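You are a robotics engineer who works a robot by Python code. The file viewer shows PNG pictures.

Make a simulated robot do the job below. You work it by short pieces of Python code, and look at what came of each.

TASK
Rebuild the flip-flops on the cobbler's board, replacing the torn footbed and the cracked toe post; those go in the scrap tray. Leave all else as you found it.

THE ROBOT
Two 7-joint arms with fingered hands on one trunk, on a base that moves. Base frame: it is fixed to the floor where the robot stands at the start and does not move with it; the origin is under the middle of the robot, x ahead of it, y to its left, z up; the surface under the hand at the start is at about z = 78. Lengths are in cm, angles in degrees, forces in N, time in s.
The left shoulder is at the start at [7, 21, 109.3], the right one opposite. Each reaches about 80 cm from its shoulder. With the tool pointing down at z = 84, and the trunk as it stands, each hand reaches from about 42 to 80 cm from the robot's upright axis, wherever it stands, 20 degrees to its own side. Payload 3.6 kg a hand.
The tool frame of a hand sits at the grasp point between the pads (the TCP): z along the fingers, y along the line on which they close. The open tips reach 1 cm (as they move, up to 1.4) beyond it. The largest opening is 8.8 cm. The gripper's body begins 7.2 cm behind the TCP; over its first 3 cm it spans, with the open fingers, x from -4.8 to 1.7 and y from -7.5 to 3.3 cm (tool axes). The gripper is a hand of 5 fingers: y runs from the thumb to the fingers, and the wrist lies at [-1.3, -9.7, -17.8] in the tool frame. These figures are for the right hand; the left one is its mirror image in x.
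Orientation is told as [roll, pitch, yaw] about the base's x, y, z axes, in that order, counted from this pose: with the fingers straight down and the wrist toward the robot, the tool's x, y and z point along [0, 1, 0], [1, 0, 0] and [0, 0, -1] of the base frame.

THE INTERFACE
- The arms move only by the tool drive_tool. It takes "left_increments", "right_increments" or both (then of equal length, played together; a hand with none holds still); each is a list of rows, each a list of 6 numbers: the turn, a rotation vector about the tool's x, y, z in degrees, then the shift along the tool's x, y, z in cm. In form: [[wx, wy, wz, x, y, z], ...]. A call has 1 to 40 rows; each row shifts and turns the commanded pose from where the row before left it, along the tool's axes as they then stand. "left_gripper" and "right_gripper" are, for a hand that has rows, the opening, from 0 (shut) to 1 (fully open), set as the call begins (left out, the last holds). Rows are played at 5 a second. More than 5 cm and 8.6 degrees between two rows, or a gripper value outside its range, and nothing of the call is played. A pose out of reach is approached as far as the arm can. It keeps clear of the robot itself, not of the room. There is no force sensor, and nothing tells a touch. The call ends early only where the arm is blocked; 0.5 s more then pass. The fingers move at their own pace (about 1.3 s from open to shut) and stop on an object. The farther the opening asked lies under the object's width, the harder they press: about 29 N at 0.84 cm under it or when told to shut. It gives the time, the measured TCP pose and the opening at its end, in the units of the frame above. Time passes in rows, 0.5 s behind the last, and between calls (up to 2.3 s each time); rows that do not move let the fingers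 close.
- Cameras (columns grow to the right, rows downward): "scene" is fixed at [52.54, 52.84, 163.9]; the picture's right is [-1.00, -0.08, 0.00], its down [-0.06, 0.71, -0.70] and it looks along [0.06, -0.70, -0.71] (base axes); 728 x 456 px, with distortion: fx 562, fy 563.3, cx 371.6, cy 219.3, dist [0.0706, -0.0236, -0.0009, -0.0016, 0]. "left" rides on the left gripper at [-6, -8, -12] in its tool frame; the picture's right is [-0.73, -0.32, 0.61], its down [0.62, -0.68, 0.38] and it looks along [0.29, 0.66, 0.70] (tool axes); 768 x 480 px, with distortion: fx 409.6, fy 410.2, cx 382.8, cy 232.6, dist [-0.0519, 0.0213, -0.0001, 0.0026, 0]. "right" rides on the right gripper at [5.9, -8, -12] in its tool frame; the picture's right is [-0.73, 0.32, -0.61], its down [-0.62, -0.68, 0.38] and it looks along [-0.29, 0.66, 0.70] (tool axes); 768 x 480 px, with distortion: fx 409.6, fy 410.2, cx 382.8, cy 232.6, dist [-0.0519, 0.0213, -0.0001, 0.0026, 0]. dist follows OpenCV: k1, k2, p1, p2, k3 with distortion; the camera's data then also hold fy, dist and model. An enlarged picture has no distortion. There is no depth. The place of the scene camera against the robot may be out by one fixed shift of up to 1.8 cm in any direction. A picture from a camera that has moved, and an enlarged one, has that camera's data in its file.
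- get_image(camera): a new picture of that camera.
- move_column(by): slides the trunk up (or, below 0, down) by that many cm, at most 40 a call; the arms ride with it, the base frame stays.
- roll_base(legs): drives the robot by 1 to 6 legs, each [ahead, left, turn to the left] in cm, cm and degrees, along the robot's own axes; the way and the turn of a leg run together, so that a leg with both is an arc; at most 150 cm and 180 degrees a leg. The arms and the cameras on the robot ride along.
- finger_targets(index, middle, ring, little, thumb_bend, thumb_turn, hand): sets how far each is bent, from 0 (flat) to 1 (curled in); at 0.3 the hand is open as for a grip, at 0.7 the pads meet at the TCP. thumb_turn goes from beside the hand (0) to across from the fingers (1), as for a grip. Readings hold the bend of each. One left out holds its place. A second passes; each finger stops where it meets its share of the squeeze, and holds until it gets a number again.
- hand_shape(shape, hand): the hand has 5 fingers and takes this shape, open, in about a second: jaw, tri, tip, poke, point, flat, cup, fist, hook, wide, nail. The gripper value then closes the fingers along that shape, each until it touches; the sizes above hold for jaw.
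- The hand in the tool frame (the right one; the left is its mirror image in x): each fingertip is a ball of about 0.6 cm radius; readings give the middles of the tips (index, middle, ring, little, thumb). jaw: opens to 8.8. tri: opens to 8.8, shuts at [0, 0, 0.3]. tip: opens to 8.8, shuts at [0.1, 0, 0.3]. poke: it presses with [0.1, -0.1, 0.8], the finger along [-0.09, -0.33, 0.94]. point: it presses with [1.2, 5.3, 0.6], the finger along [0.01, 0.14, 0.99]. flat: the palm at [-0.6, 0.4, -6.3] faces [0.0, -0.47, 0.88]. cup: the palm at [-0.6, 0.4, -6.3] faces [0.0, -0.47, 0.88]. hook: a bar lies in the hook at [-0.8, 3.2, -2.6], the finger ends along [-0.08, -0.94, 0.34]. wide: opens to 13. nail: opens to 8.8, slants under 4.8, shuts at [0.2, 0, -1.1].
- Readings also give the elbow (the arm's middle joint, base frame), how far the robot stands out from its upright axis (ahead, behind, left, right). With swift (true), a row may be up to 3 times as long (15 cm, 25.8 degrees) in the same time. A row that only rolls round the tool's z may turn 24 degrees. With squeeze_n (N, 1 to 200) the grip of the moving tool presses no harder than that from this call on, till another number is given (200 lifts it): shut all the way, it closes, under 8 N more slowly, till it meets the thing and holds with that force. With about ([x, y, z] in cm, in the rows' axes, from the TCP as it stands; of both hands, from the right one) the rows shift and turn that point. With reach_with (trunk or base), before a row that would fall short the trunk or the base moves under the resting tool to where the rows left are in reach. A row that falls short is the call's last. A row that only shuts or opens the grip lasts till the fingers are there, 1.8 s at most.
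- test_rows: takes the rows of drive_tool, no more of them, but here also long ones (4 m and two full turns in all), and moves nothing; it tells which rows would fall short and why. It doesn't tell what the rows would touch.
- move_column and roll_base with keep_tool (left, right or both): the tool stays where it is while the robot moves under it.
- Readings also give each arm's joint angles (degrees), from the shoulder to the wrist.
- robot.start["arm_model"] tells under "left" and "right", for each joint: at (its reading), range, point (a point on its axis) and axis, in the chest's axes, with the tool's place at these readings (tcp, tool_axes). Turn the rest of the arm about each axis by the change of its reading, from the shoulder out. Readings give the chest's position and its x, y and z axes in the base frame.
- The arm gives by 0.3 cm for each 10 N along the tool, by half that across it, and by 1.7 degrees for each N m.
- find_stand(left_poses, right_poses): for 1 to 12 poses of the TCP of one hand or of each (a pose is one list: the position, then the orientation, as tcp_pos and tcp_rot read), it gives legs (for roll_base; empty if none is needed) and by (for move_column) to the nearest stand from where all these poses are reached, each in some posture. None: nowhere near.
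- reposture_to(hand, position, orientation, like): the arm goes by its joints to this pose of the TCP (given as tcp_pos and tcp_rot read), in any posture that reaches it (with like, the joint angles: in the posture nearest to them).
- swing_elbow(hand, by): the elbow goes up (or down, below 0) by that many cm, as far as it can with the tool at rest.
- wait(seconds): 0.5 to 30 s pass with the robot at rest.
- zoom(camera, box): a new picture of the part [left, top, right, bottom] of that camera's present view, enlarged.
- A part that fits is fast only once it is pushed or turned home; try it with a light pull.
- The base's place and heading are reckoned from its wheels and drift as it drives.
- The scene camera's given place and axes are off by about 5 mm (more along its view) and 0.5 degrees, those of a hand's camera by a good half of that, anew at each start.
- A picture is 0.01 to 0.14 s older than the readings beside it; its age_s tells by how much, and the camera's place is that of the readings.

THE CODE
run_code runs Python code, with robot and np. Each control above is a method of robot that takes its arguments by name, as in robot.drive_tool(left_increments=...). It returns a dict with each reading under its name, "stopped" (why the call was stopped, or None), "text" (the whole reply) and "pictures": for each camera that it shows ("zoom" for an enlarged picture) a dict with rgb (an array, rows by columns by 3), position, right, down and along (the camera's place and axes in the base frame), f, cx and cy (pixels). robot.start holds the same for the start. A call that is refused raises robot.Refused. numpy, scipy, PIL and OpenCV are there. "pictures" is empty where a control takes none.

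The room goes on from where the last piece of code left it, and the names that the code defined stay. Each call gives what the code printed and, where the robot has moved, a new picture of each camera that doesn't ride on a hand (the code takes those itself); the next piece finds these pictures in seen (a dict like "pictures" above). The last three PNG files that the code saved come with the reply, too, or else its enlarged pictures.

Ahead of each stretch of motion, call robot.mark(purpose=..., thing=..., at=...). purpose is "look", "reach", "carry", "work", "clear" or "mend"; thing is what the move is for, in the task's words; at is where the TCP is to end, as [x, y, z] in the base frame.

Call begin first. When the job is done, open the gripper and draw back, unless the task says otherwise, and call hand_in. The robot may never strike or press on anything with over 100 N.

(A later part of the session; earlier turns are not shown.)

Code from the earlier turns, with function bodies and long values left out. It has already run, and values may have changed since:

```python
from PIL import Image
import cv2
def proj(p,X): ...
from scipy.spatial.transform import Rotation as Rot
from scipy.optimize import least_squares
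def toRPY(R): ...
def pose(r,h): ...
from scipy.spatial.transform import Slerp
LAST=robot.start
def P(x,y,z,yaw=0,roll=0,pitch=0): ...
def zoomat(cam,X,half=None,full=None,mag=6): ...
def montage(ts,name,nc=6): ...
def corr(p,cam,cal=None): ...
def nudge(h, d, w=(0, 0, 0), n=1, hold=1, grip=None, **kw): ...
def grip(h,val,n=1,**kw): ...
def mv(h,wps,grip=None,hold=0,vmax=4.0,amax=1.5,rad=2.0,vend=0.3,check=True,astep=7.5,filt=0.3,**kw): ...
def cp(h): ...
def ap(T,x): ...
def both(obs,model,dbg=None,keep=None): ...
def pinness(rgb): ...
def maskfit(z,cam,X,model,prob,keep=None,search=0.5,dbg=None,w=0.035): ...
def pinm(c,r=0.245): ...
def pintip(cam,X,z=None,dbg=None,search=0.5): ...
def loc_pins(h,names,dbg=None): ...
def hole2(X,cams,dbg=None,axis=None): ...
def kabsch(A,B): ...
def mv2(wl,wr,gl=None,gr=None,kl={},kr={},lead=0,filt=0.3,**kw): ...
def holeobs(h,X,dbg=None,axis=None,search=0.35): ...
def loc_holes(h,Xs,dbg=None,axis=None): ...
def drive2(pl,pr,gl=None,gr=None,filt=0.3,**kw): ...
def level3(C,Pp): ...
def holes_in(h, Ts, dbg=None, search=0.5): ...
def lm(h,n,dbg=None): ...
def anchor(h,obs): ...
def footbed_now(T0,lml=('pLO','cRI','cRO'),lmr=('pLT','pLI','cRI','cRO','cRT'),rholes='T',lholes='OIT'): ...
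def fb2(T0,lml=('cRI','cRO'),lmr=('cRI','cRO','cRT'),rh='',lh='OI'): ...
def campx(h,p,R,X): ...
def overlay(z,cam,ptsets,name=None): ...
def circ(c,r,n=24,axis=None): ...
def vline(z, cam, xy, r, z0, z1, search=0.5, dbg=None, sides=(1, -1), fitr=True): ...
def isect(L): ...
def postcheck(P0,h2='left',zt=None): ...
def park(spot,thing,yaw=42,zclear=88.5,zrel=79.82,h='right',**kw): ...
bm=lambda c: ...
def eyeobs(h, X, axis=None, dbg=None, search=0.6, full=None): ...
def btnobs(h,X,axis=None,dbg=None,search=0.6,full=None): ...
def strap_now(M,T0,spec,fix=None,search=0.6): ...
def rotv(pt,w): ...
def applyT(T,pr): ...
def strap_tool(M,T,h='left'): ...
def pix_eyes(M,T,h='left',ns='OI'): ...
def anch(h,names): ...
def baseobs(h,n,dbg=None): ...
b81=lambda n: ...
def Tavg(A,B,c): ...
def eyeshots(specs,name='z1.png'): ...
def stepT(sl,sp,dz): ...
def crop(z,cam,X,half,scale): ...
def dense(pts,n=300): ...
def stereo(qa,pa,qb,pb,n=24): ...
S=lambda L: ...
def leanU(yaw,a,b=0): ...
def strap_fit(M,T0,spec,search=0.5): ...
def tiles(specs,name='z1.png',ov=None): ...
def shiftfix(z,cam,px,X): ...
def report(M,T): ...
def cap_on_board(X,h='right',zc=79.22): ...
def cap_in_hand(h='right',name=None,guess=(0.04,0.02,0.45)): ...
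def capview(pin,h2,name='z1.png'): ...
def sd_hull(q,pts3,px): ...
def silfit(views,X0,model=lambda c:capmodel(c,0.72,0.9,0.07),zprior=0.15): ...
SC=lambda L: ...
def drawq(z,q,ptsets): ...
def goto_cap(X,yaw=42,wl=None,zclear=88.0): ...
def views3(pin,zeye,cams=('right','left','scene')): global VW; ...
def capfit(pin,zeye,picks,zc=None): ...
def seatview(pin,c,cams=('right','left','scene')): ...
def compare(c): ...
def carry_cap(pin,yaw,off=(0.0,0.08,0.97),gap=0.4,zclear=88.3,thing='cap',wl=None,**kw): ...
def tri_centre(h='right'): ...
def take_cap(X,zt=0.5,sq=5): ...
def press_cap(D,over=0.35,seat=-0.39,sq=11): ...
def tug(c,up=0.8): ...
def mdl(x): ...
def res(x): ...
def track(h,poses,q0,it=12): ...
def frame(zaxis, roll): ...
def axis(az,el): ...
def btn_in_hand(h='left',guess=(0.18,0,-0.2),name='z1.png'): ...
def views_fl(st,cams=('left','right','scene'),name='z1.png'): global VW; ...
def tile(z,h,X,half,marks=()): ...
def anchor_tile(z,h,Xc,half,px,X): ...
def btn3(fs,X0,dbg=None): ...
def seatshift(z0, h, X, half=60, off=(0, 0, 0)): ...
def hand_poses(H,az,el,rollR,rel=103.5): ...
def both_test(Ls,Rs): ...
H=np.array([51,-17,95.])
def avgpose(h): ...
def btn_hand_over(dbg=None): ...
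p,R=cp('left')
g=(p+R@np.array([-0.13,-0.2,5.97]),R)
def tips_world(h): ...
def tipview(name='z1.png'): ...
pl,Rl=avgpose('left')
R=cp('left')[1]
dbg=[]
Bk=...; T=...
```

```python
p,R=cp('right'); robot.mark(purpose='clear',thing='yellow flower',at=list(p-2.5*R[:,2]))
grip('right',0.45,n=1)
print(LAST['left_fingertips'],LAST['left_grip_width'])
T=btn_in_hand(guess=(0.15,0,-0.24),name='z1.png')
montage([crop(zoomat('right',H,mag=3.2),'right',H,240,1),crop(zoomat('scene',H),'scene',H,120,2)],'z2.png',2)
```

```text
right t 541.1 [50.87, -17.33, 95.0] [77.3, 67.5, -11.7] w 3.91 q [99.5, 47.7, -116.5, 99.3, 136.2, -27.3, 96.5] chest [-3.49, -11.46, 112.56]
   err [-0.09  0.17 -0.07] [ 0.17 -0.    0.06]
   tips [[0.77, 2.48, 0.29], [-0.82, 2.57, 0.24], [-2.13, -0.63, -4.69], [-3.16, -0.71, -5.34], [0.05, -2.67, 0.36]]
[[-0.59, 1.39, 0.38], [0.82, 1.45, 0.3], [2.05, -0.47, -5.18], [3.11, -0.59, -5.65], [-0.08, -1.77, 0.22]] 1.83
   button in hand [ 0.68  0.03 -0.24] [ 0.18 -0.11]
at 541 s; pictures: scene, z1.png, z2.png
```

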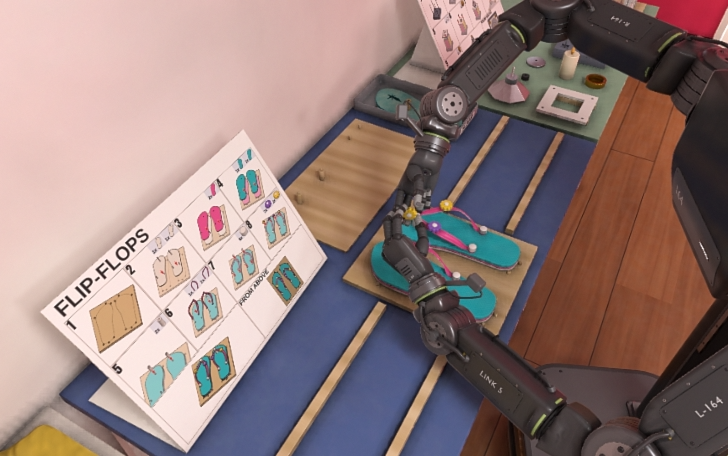

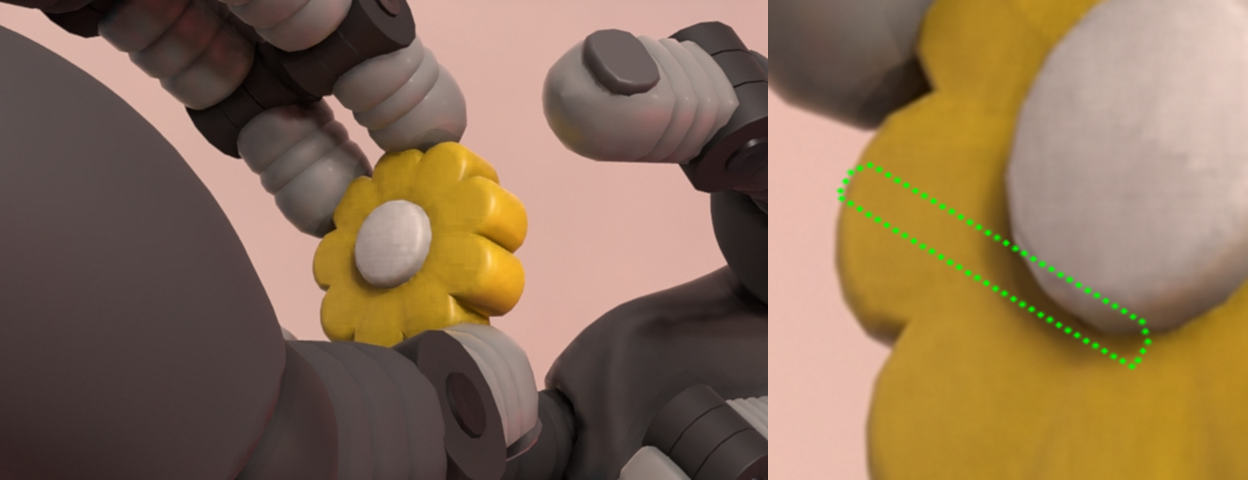

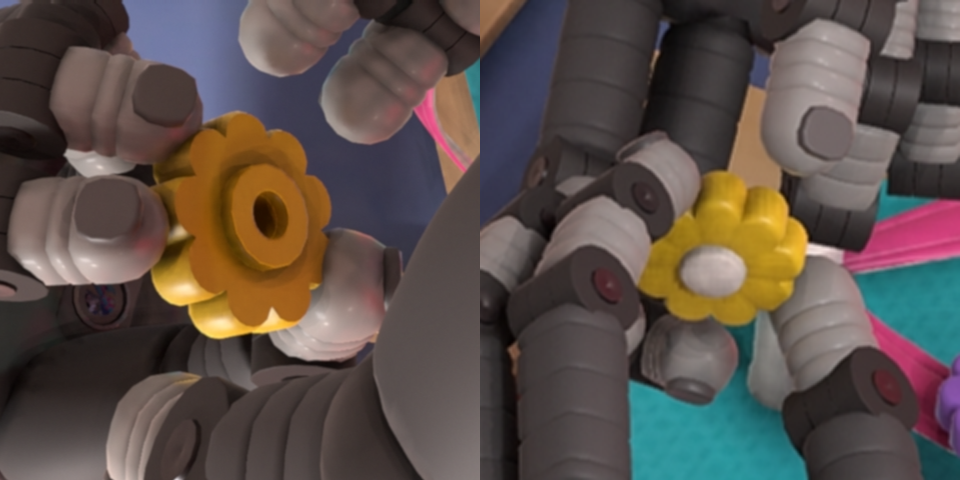

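```python
stY=np.array([51.07,-13.25,84.86]); RLv=P(0,0,0,-25)[1]; offY=np.array([0.06,-0.05,-0.22])
pl,Rl=cp('left'); pr,Rr=cp('right'); gl=(stY+[0,0,1.5+1.18]-RLv@offY,RLv); sl=Slerp([0,1],Rot.from_matrix([Rl,RLv]))
gr=(np.array([50.0,-32,95.]),Rr); print([np.round(campx('right',*gr,stY+[0,0,dz])) for dz in (-0.6,2.7)],np.round(campx('right',pr,Rr,pr)))
robot.mark(purpose='carry',thing='yellow flower',at=list(gl[0]-[0,0,2.1]))
wl=[(pl-1.8*Rl[:,2],Rl),(np.r_[gl[0][:2],92.0],sl(0.8).as_matrix()),(gl[0]+[0,0,1.5],RLv),gl]
wr=[(pr-5*Rr[:,2],Rr),gr]
mv2(wl,wr,kl=dict(amax=1.0,rad=1.2,vend=0.15),kr=dict(amax=1.2,rad=1.5),filt=0)
print(LAST['left_fingertips']); T=btn_in_hand(guess=(0.15,0,-0.24),name='z2.png')
mkY=[circ(np.r_[stY[:2],84.27],0.615,16),circ(stY,0.22,8)]
ZY={h:zoomat(h,stY) for h in ('left','right','scene')}; HF={'left':150,'right':80,'scene':35}
montage([tile(ZY[h],h,stY-[0,0,0.4],HF[h],mkY)[0] for h in ZY],'z1.png',3)
```

```text
[array([293., 299.,  37.]), array([265., 319.,  35.])] [372. 308.  16.]
left t 545.2 [51.14, -13.38, 87.38] [0.0, 0.0, -25.0] w 1.62 q [108.8, 14.2, -127.2, 98.0, 61.5, -39.0, 79.0] chest [-3.32, -11.61, 112.45]
   err [ 0.05 -0.05  0.06] [ 0.03 -0.01 -0.06] [ 0.  0. -0.]
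right t 545.2 [50.0, -32.12, 94.9] [77.3, 67.3, -11.6] w 3.91 q [95.6, 65.5, -110.9, 93.3, 142.8, -46.0, 77.4] chest [-3.32, -11.61, 112.45]
   err [ 0.   -0.12 -0.1 ] [-0.1  -0.06 -0.12] [ 0.13 -0.2   0.16]
[[-0.78, 1.28, 0.34], [0.77, 1.3, 0.32], [2.08, -0.41, -5.34], [3.05, -0.52, -5.7], [-0.01, -1.8, 0.29]]
   button in hand [ 0.1   0.01 -0.24] [ 0.01 -0.16]
at 545 s; pictures: scene, z2.png, z1.png
```

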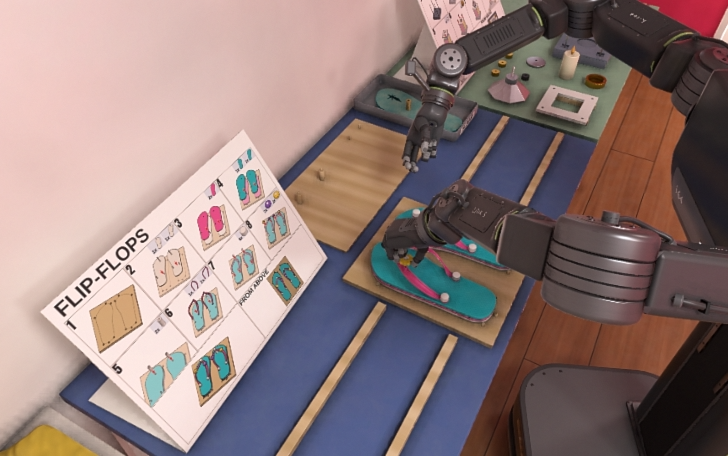

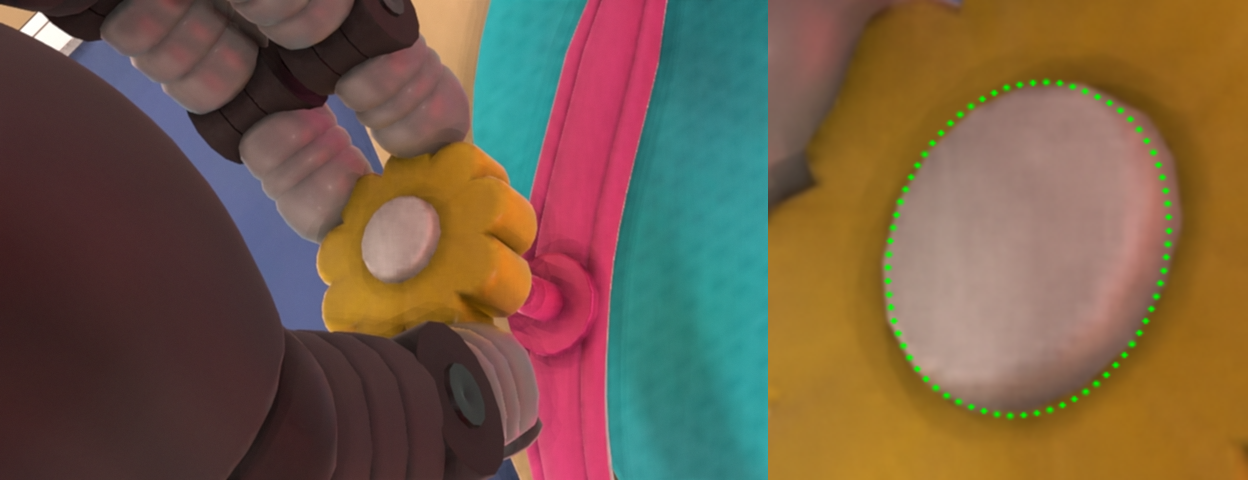

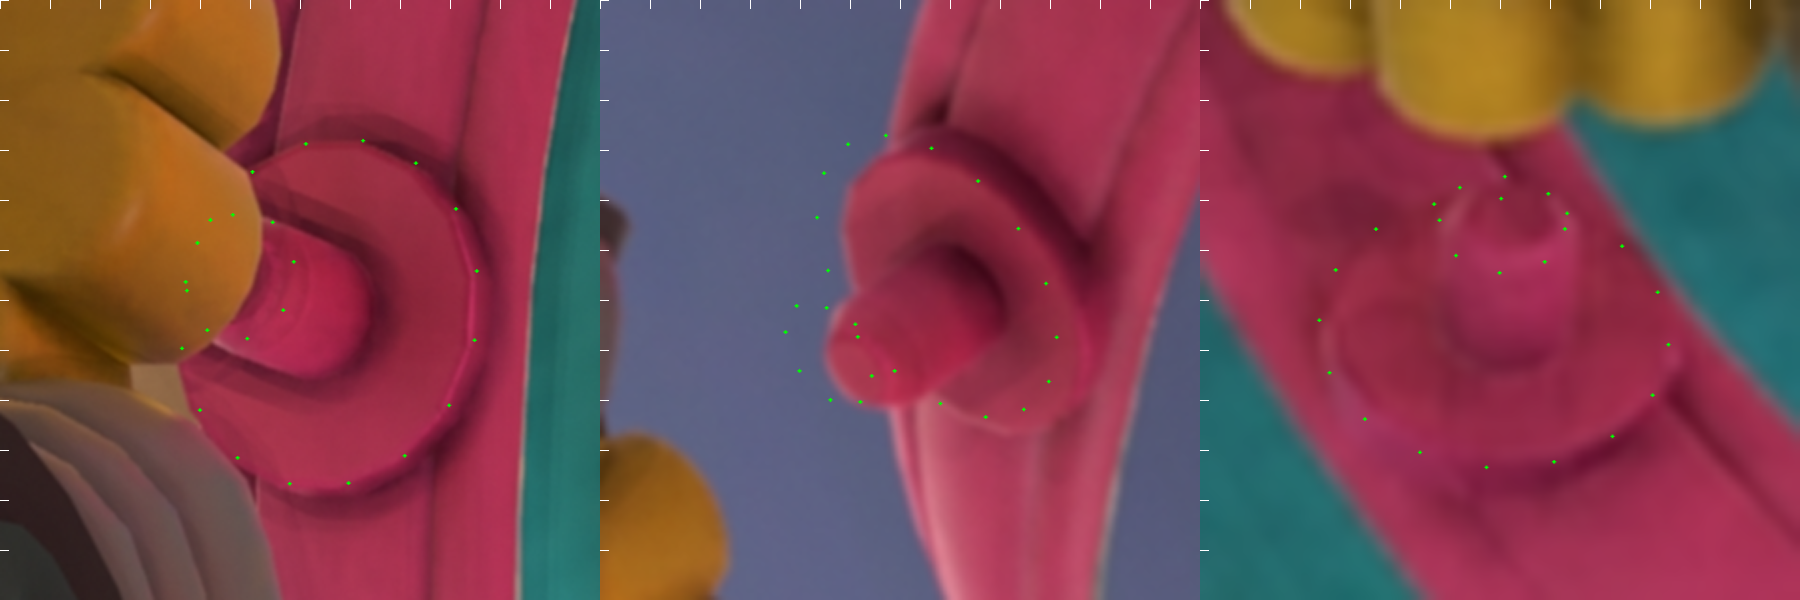

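```python
seatY=np.r_[stY[:2],84.27]
fY={h:anchor_tile(ZY[h],h,stY-[0,0,0.4],HF[h],px,seatY) for h,px in (('left',(321,314)),('right',(362,294)),('scene',(304,324)))}
dbg=[]; B=btn3({h:fY[h] for h in ('left','right')},stY+[0,0,2.6],dbg); print('button - stud tip',B-stY)
def flower_model(B,w=(0,0,0),ph=0):
    Rm=Rot.from_rotvec(np.radians(w)).as_matrix(); out=[]
    for r_,z_,n in ((0.48,-0.03,16),(1.3,-0.3,36),(1.3,-0.88,36),(0.6,-1.18,16)): out.append(B+circ(np.array([0,0,z_]),r_,n)@Rm.T)
    return out
ims=[]; FV={}
for h,mag,half in (('left',4,200),('right',6,150),('scene',6,65)):
    z=zoomat(h,B,mag=mag); q=fY[h](z); c=np.round(proj(q,B-[0,0,0.5])[0]); k=300/half
    t=cv2.resize(cv2.getRectSubPix(np.ascontiguousarray(z['rgb']),(2*half,2*half),(float(c[0]),float(c[1]))),(600,600),interpolation=cv2.INTER_CUBIC)
    for M in flower_model(B):
        for a_ in proj(q,M): b_=(a_-c)*k+299.5; cv2.circle(t,(int(b_[0]*16),int(b_[1]*16)),20,(0,0,255),-1,cv2.LINE_AA,4)
    ims.append(t); FV[h]=(z,q,c,k)
montage(ims,'z1.png',3)
```

```text
shift left [-0.01 -0.02 -0.01]
   shift right [0.11 0.03 0.03]
   shift scene [ 0.04  0.02 -0.02]
   res left [0.01 0.   0.  ]
   res right [-0.01 -0.   -0.  ]
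button - stud tip [-0.01 -0.05  2.76]
at 545 s; pictures: z1.png
```

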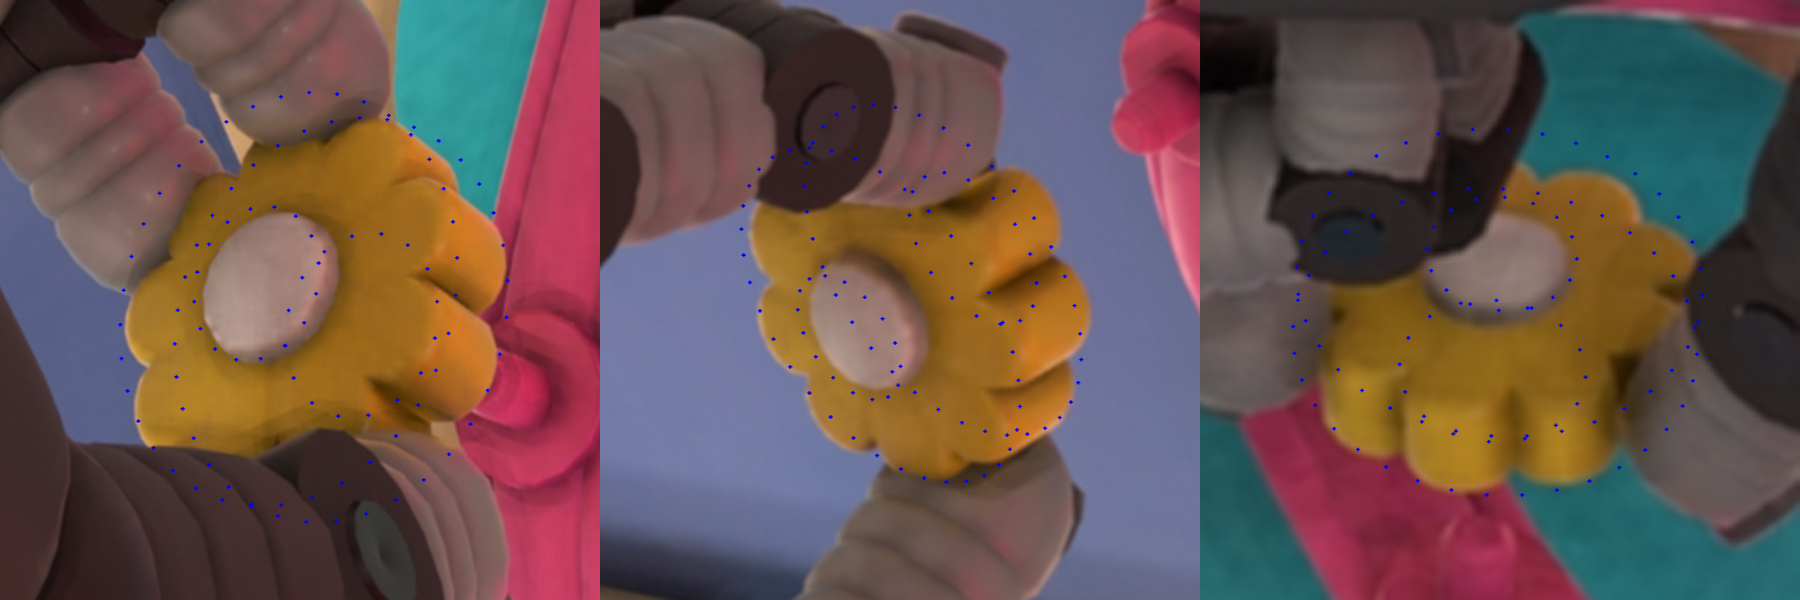

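```python
def petals(x,rp=0.35,rc=0.93,zt=-0.17,zb=-0.88):
    Rm=Rot.from_rotvec([x[3],x[4],0]).as_matrix(); out=[]; a=np.linspace(0,2*np.pi,14,endpoint=False); c_=np.c_[np.cos(a),np.sin(a),0*a]
    for i in range(9):
        t=x[5]+i*2*np.pi/9; c0=np.array([rc*np.cos(t),rc*np.sin(t),0])
        M=np.vstack([c0+rp*c_+[0,0,zb],c0+rp*c_+[0,0,zt-0.14],c0+(rp-0.05)*c_+[0,0,zt-0.04],c0+(rp-0.14)*c_+[0,0,zt],[[0,0,zt],[0,0,zb]]])
        out.append(x[:3]+M@Rm.T)
    return out
def ymask_pts(z,q,B,hue=(10,32),n=60):
    hsv=cv2.cvtColor(cv2.GaussianBlur(z['rgb'],(0,0),1.2),cv2.COLOR_RGB2HSV); m=((hsv[...,0]>=hue[0])&(hsv[...,0]<=hue[1])&(hsv[...,1]>150)).astype(np.uint8)
    k=q['f']/((B-q['position'])@q['along']); c=proj(q,B-[0,0,0.5])[0]
    m=cv2.morphologyEx(m,cv2.MORPH_OPEN,np.ones((3,3),np.uint8)); cs,_=cv2.findContours(m,cv2.RETR_EXTERNAL,cv2.CHAIN_APPROX_NONE); cs=[x[:,0] for x in cs if np.linalg.norm(x[:,0].mean(0)-c)<k]; C=max(cs,key=len).astype(float)
    return C,k
ims=[]; CONT={}
for h,(z,q,c,k) in FV.items():
    C,kk=ymask_pts(z,q,B); C=C[::max(1,len(C)//70)]; CONT[h]=C
    half=int(300/k); t=cv2.resize(cv2.getRectSubPix(np.ascontiguousarray(z['rgb']),(2*half,2*half),(float(c[0]),float(c[1]))),(600,600),interpolation=cv2.INTER_CUBIC)
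    for i,a_ in enumerate(C):
        b_=(a_-c)*k+299.5; cv2.circle(t,(int(b_[0]),int(b_[1])),2,(0,0,255),-1)
        if i%5==0: cv2.putText(t,str(i),(int(b_[0])+3,int(b_[1])),0,0.5,(255,255,255),1)
    ims.append(t)
montage(ims,'z1.png',3)
```

```text
at 545 s; pictures: z1.png
```

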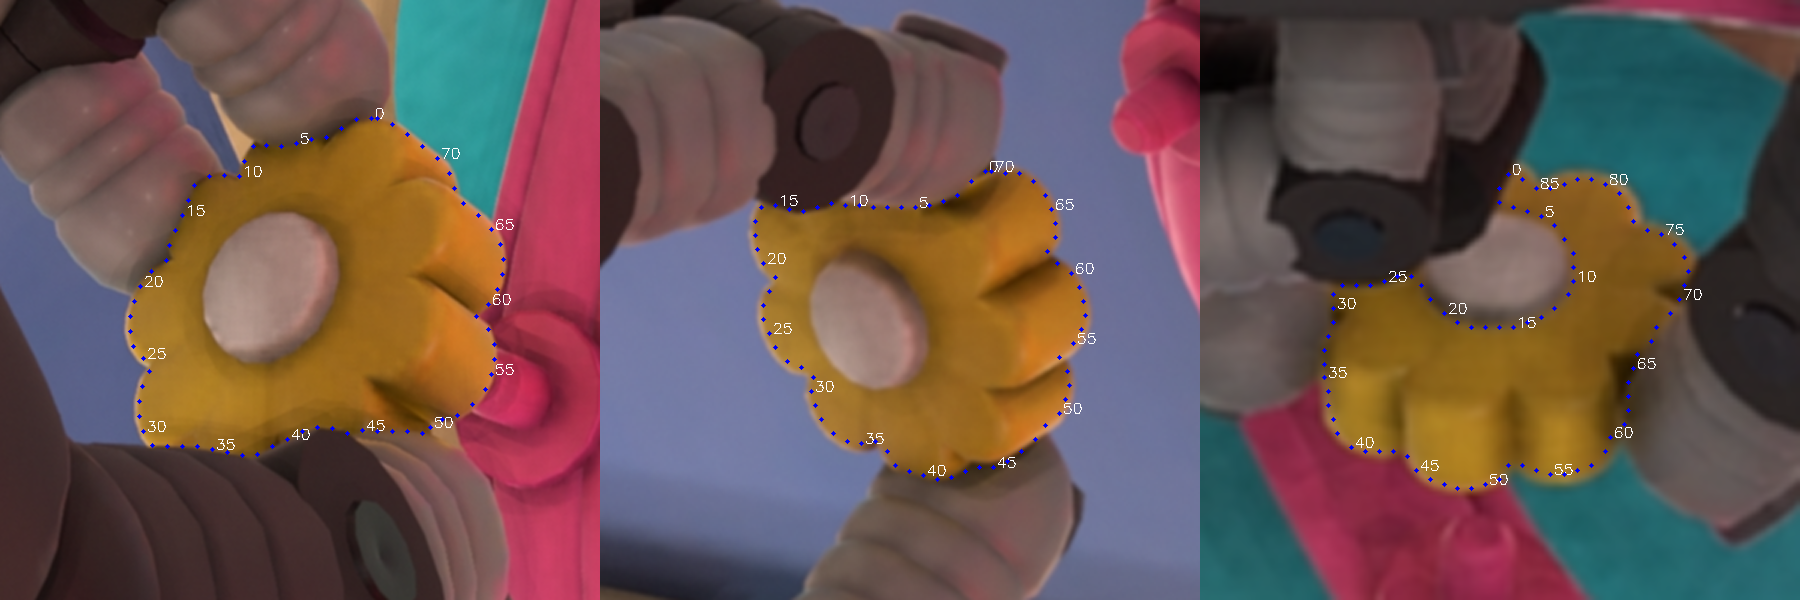

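```python
sel={'left':list(range(20,30))+list(range(51,74))+[9,10,11],'right':list(range(17,38))+list(range(48,70)),'scene':list(range(36,59))+list(range(73,87))}
def fitflower(views,B,btn=None,free=False):
    def res(x):
        kw=dict(rp=x[6],rc=x[7],zt=x[8]) if free else {}
        Ps=petals(x,**kw); r=[]
        for q,C in views:
            kk=q['f']/((x[:3]-q['position'])@q['along']); r.append(np.max([sd_hull(q,M,C) for M in Ps],axis=0)/kk)
        if btn:
            Rm=Rot.from_rotvec([x[3],x[4],0]).as_matrix()
            for q,px in btn: kk=q['f']/((x[:3]-q['position'])@q['along']); r.append(2*(proj(q,x[:3]-0.07*Rm[:,2])[0]-px)/kk)
        return np.concatenate(r)
    x0s=[np.r_[B,0.1,0.0,ph,[0.35,0.93,-0.17] if free else []] for ph in np.radians(np.arange(0,40,4))]; x0=min(x0s,key=lambda x:np.abs(res(x)).sum())
    sc=np.ones(len(x0)); f=lambda d:res(x0+d-1)
    s=least_squares(f,np.ones(len(x0)),diff_step=2e-3,loss='soft_l1',f_scale=0.02); x=x0+s.x-1
    print('   rms',np.sqrt((s.fun**2).mean()).round(3),'tilt',np.degrees(x[3:5]),'shape',x[6:]); return x
btn=[]
for h in ('left','right'):
    z,u_,v_=btnobs(h,B,search=0.3); btn.append((fY[h](z),np.array([u_,v_])))
views=[(FV[h][1],CONT[h][[i for i in sel[h] if i<len(CONT[h])]]) for h in FV]
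x=fitflower(views,B,btn,free=True); print(x[:3]-stY)
Rm=Rot.from_rotvec([x[3],x[4],0]).as_matrix(); hub=x[:3]-1.18*Rm[:,2]; print('hub bottom - stud tip',hub-stY)
ims=[]
for h,(z,q,c,k) in FV.items():
    half=int(300/k); t=cv2.resize(cv2.getRectSubPix(np.ascontiguousarray(z['rgb']),(2*half,2*half),(float(c[0]),float(c[1]))),(600,600),interpolation=cv2.INTER_CUBIC)
    m=np.zeros((600,600),np.uint8)
    for M in petals(x,*x[6:]): cv2.fillConvexPoly(m,cv2.convexHull(((proj(q,M)-c)*k+299.5).astype(np.int32)),1)
    cv2.drawContours(t,cv2.findContours(m,cv2.RETR_EXTERNAL,cv2.CHAIN_APPROX_NONE)[0],-1,(0,0,255),1); ims.append(t)
montage(ims,'z1.png',3)
```

```text
rms 0.022 tilt [7.92 5.15] shape [ 0.36  0.92 -0.27]
[ 0.03 -0.08  2.7 ]
hub bottom - stud tip [-0.07  0.08  1.53]
at 545 s; pictures: z1.png
```

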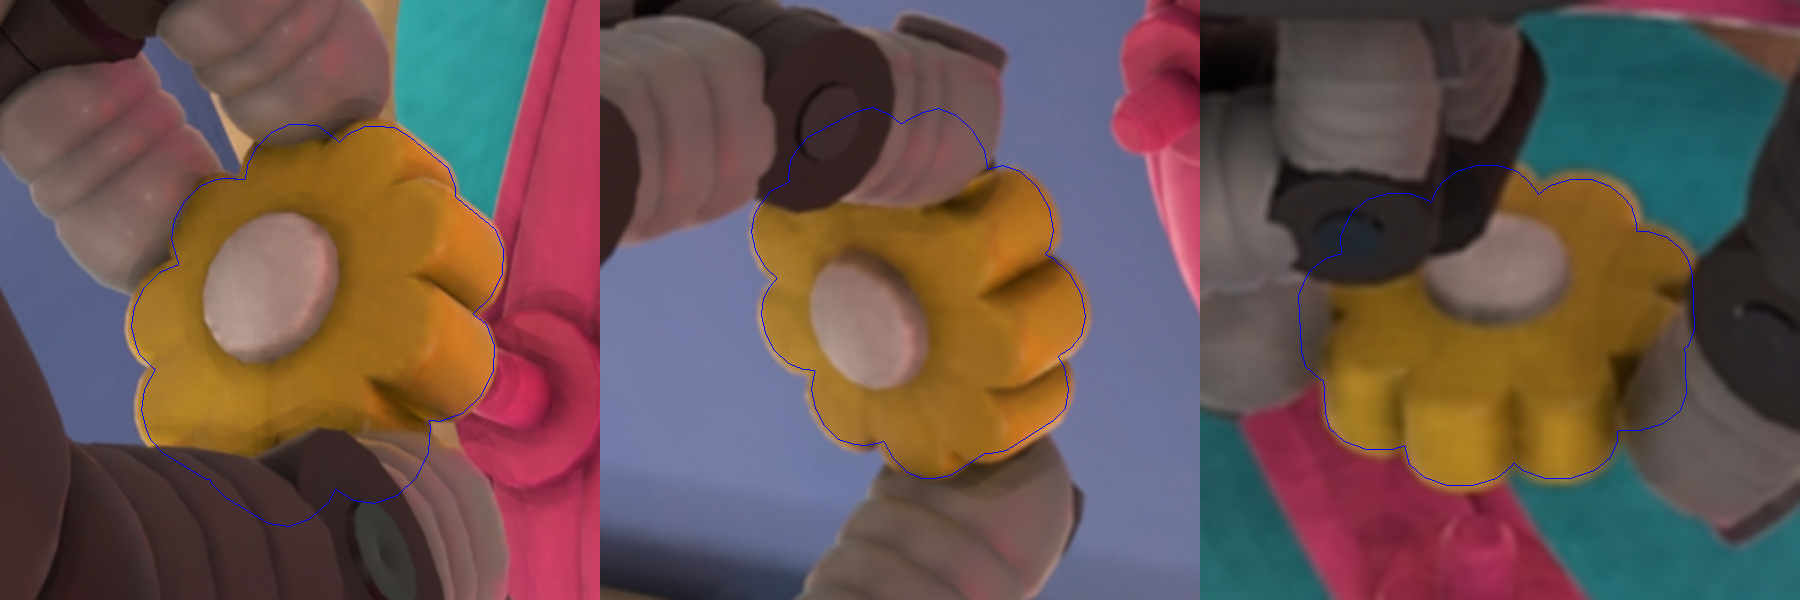

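```python
shape=tuple(x[6:]); p,R=cp('left'); Rc_=Rm.T; g=(stY+[0,0,0.28]+Rc_@(p-hub),Rc_@R); print(g[0],toRPY(g[1]))
mv('left',[g],amax=0.3,vend=0.1,astep=3,filt=0); print(LAST['left_fingertips'])
def look_flower(B,name='z1.png'):
    global FV,CONT
    FV={}; CONT={}; ims=[]
    for h,mag,half in (('left',4,200),('right',6,150),('scene',6,65)):
        z=zoomat(h,B,mag=mag); q=fY[h](z); c=np.round(proj(q,B-[0,0,0.8])[0]); k=300/half; FV[h]=(z,q,c,k)
        t=cv2.resize(cv2.getRectSubPix(np.ascontiguousarray(z['rgb']),(2*half,2*half),(float(c[0]),float(c[1]))),(600,600),interpolation=cv2.INTER_CUBIC)
        try:
            C,kk=ymask_pts(z,q,B); C=C[::max(1,len(C)//70)]; CONT[h]=C
            for i,a_ in enumerate(C):
                b_=(a_-c)*k+299.5; cv2.circle(t,(int(b_[0]),int(b_[1])),2,(0,0,255),-1)
                if i%5==0: cv2.putText(t,str(i),(int(b_[0])+3,int(b_[1])),0,0.5,(255,255,255),1)
        except Exception as e: print(h,e)
        for a_ in proj(q,mkY[0]): b_=(a_-c)*k+299.5; cv2.circle(t,(int(b_[0]*16),int(b_[1]*16)),20,(0,255,0),-1,cv2.LINE_AA,4)
        ims.append(t)
    montage(ims,name,3)
look_flower(stY+[0,0,1.46])
```

```text
[ 51.08 -13.28  86.08] [ -5.04  -8.   -24.65]
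left t 548.3 [51.2, -13.47, 86.18] [-4.9, -7.9, -24.7] w 1.62 q [101.6, 21.0, -123.1, 102.7, 40.0, -39.2, 91.8] chest [-3.32, -11.6, 112.45]
   err [ 0.12 -0.19  0.1 ] [ 0.17  0.04 -0.03]
[[-0.78, 1.28, 0.34], [0.77, 1.3, 0.32], [2.08, -0.41, -5.34], [3.05, -0.52, -5.7], [-0.01, -1.8, 0.29]]
at 548 s; pictures: scene, z1.png
```

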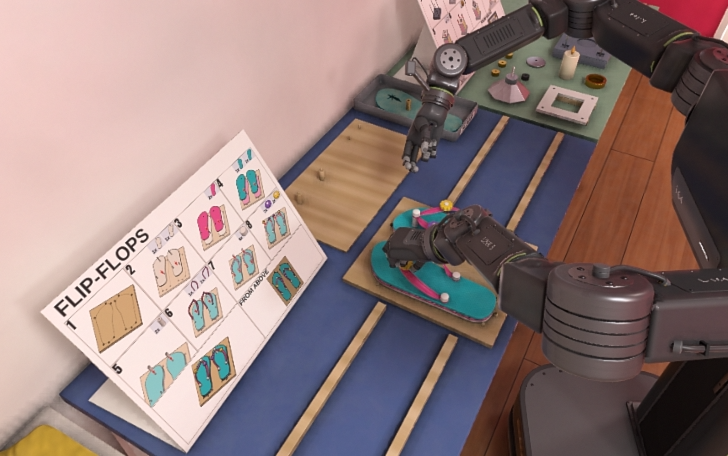

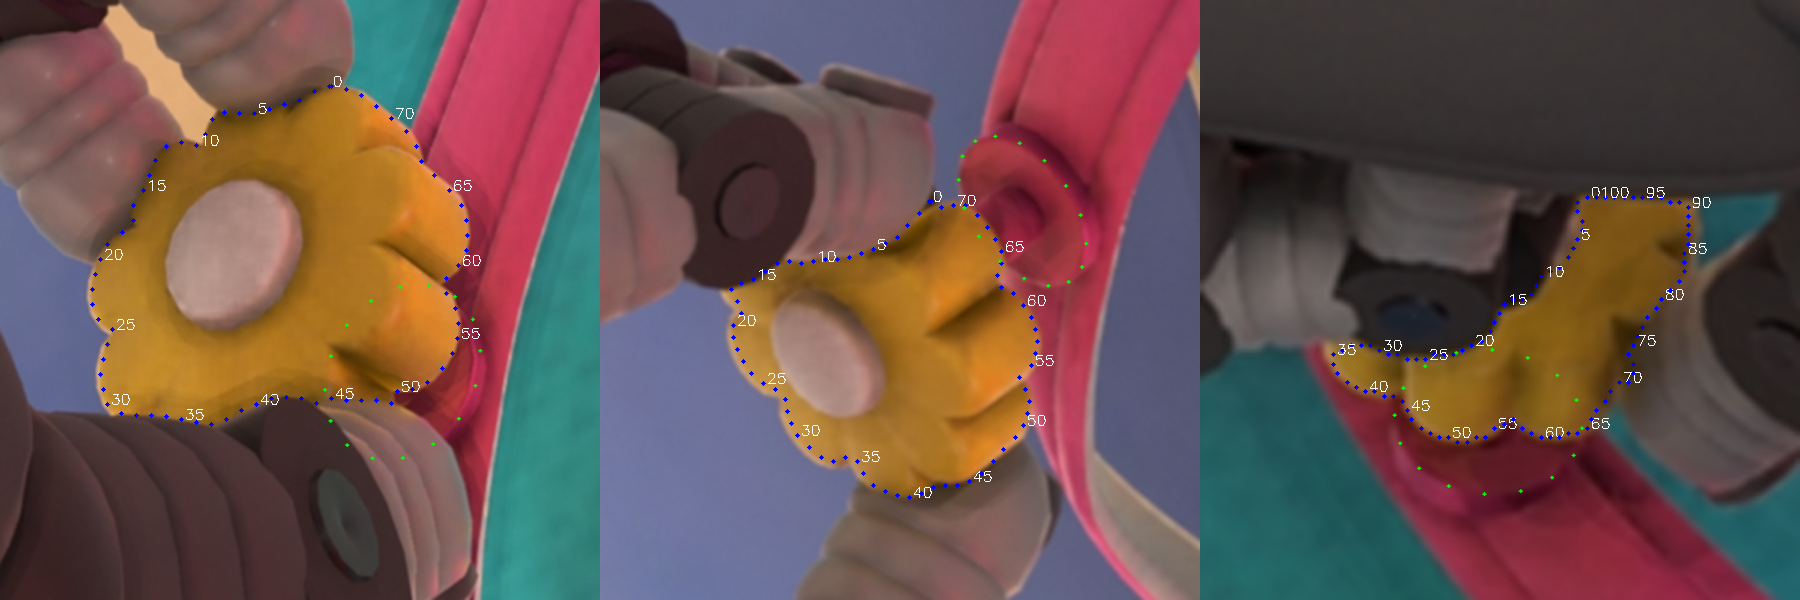

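```python
sel={'left':list(range(20,30))+list(range(52,74))+[9,10,11],'right':list(range(18,38))+list(range(48,68)),'scene':list(range(37,63))+[88,89]}
B=stY+[0,0,1.46]; btn=[]
for h in ('left','right'):
    z,u_,v_=btnobs(h,B,search=0.35); btn.append((fY[h](z),np.array([u_,v_])))
views=[(FV[h][1],CONT[h][[i for i in sel[h] if i<len(CONT[h])]]) for h in FV]
x=fitflower(views,B,btn,free=True); Rm=Rot.from_rotvec([x[3],x[4],0]).as_matrix(); hub=x[:3]-1.18*Rm[:,2]; print('button',x[:3]-stY,'hub bottom - stud tip',hub-stY)
Bb=btn3({h:fY[h] for h in ('left','right')},B); print('button only',Bb-stY)
```

```text
rms 0.019 tilt [ 1.73 -1.3 ] shape [ 0.36  0.93 -0.29]
button [-0.01 -0.03  1.54] hub bottom - stud tip [0.02 0.01 0.36]
   res left [-0.01 -0.01 -0.01]
   res right [0.01 0.01 0.01]
button only [-0.   -0.    1.55]
at 548 s; pictures: 2440_zoom.png, 2442_zoom.png, 2444_zoom.png
```

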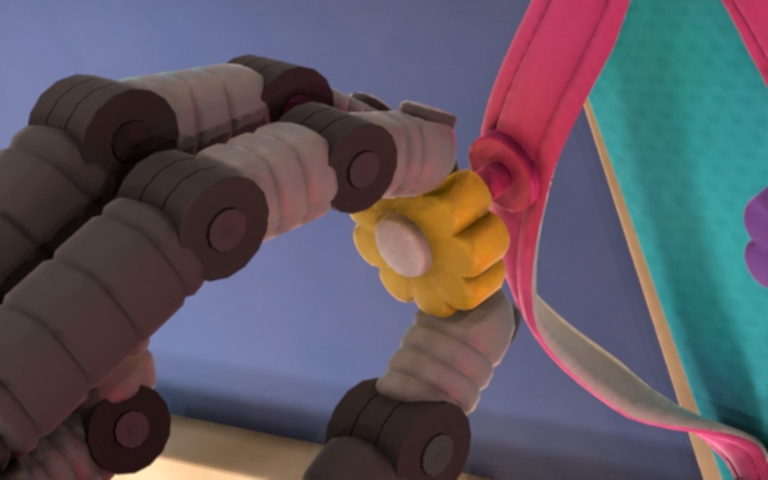

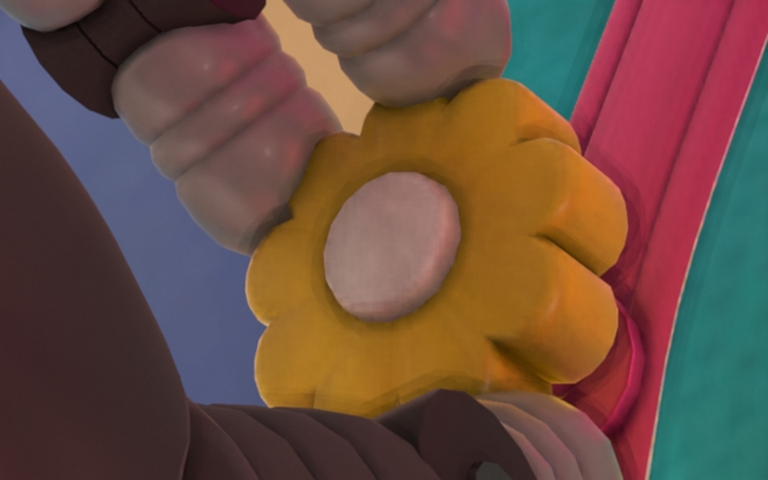

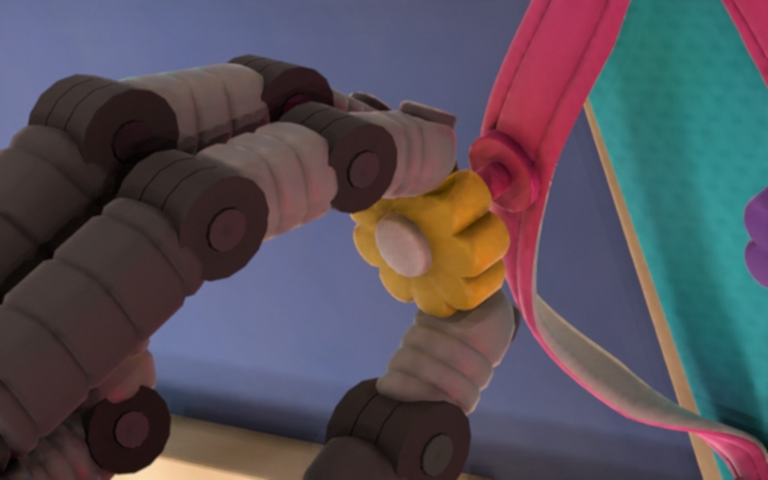

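```python
fLR={h:fY[h] for h in ('left','right')}
robot.mark(purpose='work',thing='yellow flower',at=list(cp('left')[0]-[0,0,0.95]))
nudge('left',[-0.01,0.0,-0.68],w=(-0.8,0.6,0),n=3,hold=0)
B=btn3(fLR,stY+[0,0,0.88]); print('button - stud tip',B-stY)
if B[2]-stY[2]<1.05 and np.abs(B[:2]-stY[:2]).max()<0.15:
    nudge('left',[0,0,-(B[2]-85.45)-0.37],n=4,hold=0,squeeze_n=10); print(LAST['left_fingertips'])
    B=btn3(fLR,stY+[0,0,0.62]); print('button - stud tip',B-stY,'(home 0.59)')
views_fl(stY); zpress={h:VW[h][0] for h in VW}
```

```text
left t 549.2 [51.11, -13.31, 85.42] [-6.0, -7.9, -24.5] w 1.62 q [100.2, 21.4, -122.8, 102.0, 39.0, -38.2, 92.0] chest [-3.32, -11.59, 112.45]
   err [ 0.04 -0.03  0.02] [-0.02 -0.11  0.02]
   res left [-0. -0. -0.]
   res right [0. 0. 0.]
button - stud tip [ 0.07 -0.13  0.94]
left t 550.5 [50.96, -13.12, 85.19] [-6.0, -8.0, -24.6] w 1.19 q [100.3, 21.0, -123.9, 101.7, 38.1, -37.5, 93.3] chest [-3.66, -11.37, 112.46]
   err [-0.11  0.16  0.51] [-0.06 -0.2  -0.08]
[[-0.79, 1.21, 0.32], [0.83, 0.84, 0.37], [2.05, -0.29, -5.49], [3.2, -0.39, -5.98], [-0.03, -1.09, 0.0]]
   res left [-0.02 -0.02 -0.02]
   res right [0.02 0.02 0.02]
button - stud tip [ 0.21 -0.21  0.46] (home 0.59)
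at 551 s; pictures: scene, z1.png
```

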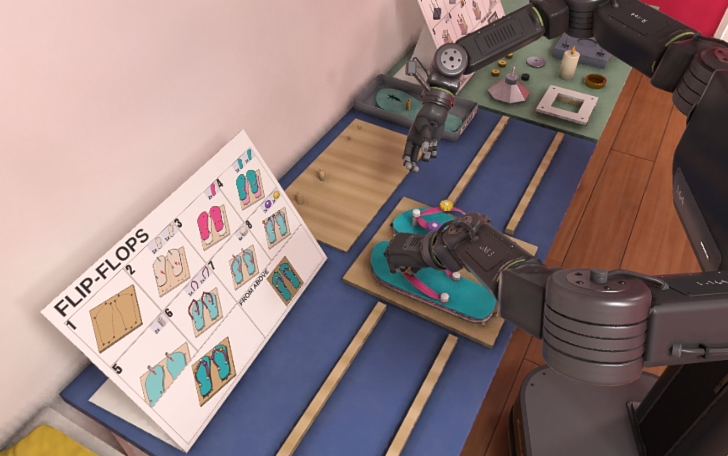

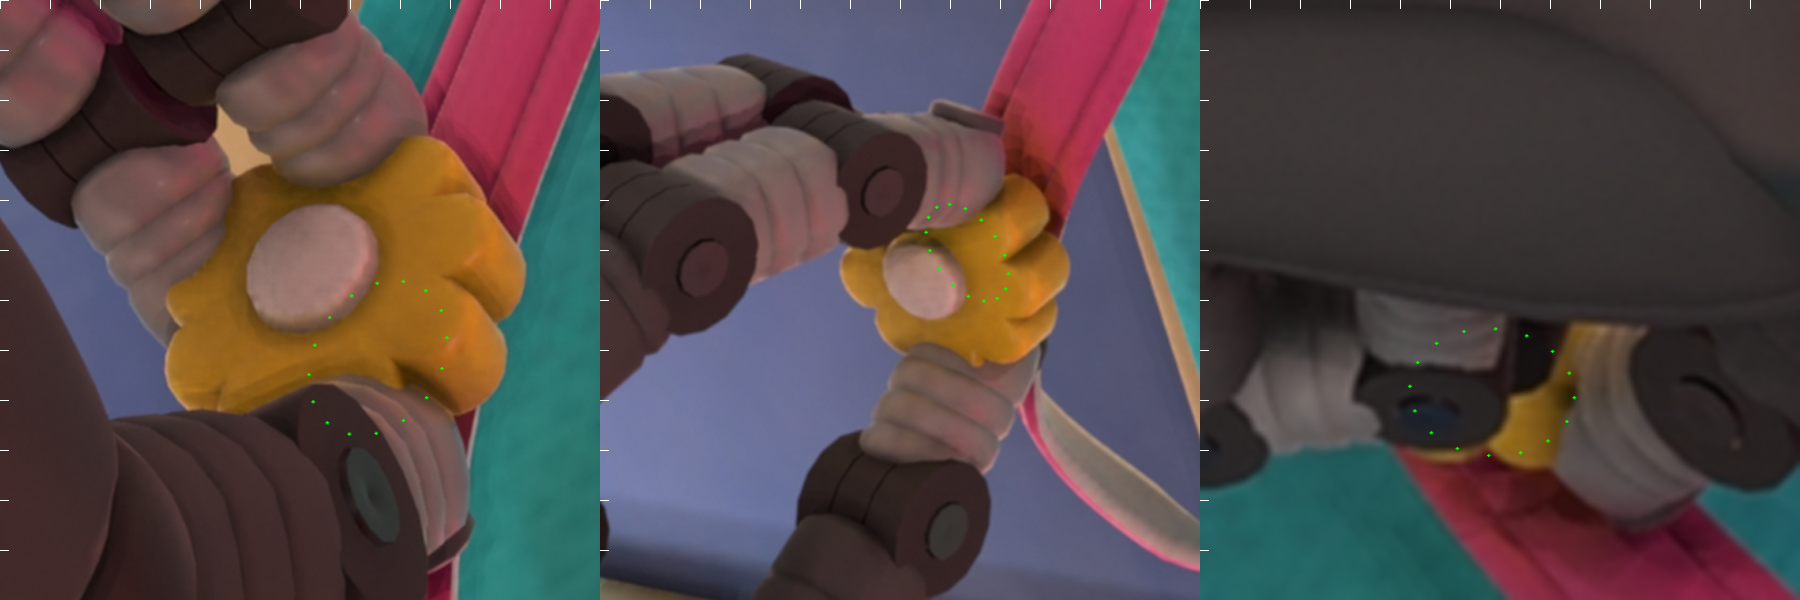

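```python
zl=zoomat('left',stY,mag=3); zr_=zoomat('right',stY,mag=6); zs_=zoomat('scene',stY,mag=6)
Image.fromarray(np.hstack([zl['rgb'],zr_['rgb']])).save('z2.png')
Image.fromarray(cv2.resize(zs_['rgb'],None,fx=2,fy=2,interpolation=cv2.INTER_CUBIC)).save('z3.png')
look_flower(stY+[0,0,0.7])
print(LAST['left_bend'],LAST['left_fingertips'],cp('left')[0],pose(LAST,'right')[0],cp('right')[0])
```

```text
left max() iterable argument is empty
scene max() iterable argument is empty
[0.64, 0.67, 1.0, 1.0, 0.64, 1.0] [[-0.79, 1.21, 0.32], [0.83, 0.84, 0.37], [2.05, -0.29, -5.49], [3.2, -0.39, -5.98], [-0.03, -1.09, 0.0]] [ 51.07 -13.28  84.68] [ 49.92 -31.92  94.9 ] [ 50. -32.  95.]
at 553 s; pictures: z2.png, z3.png, z1.png
```

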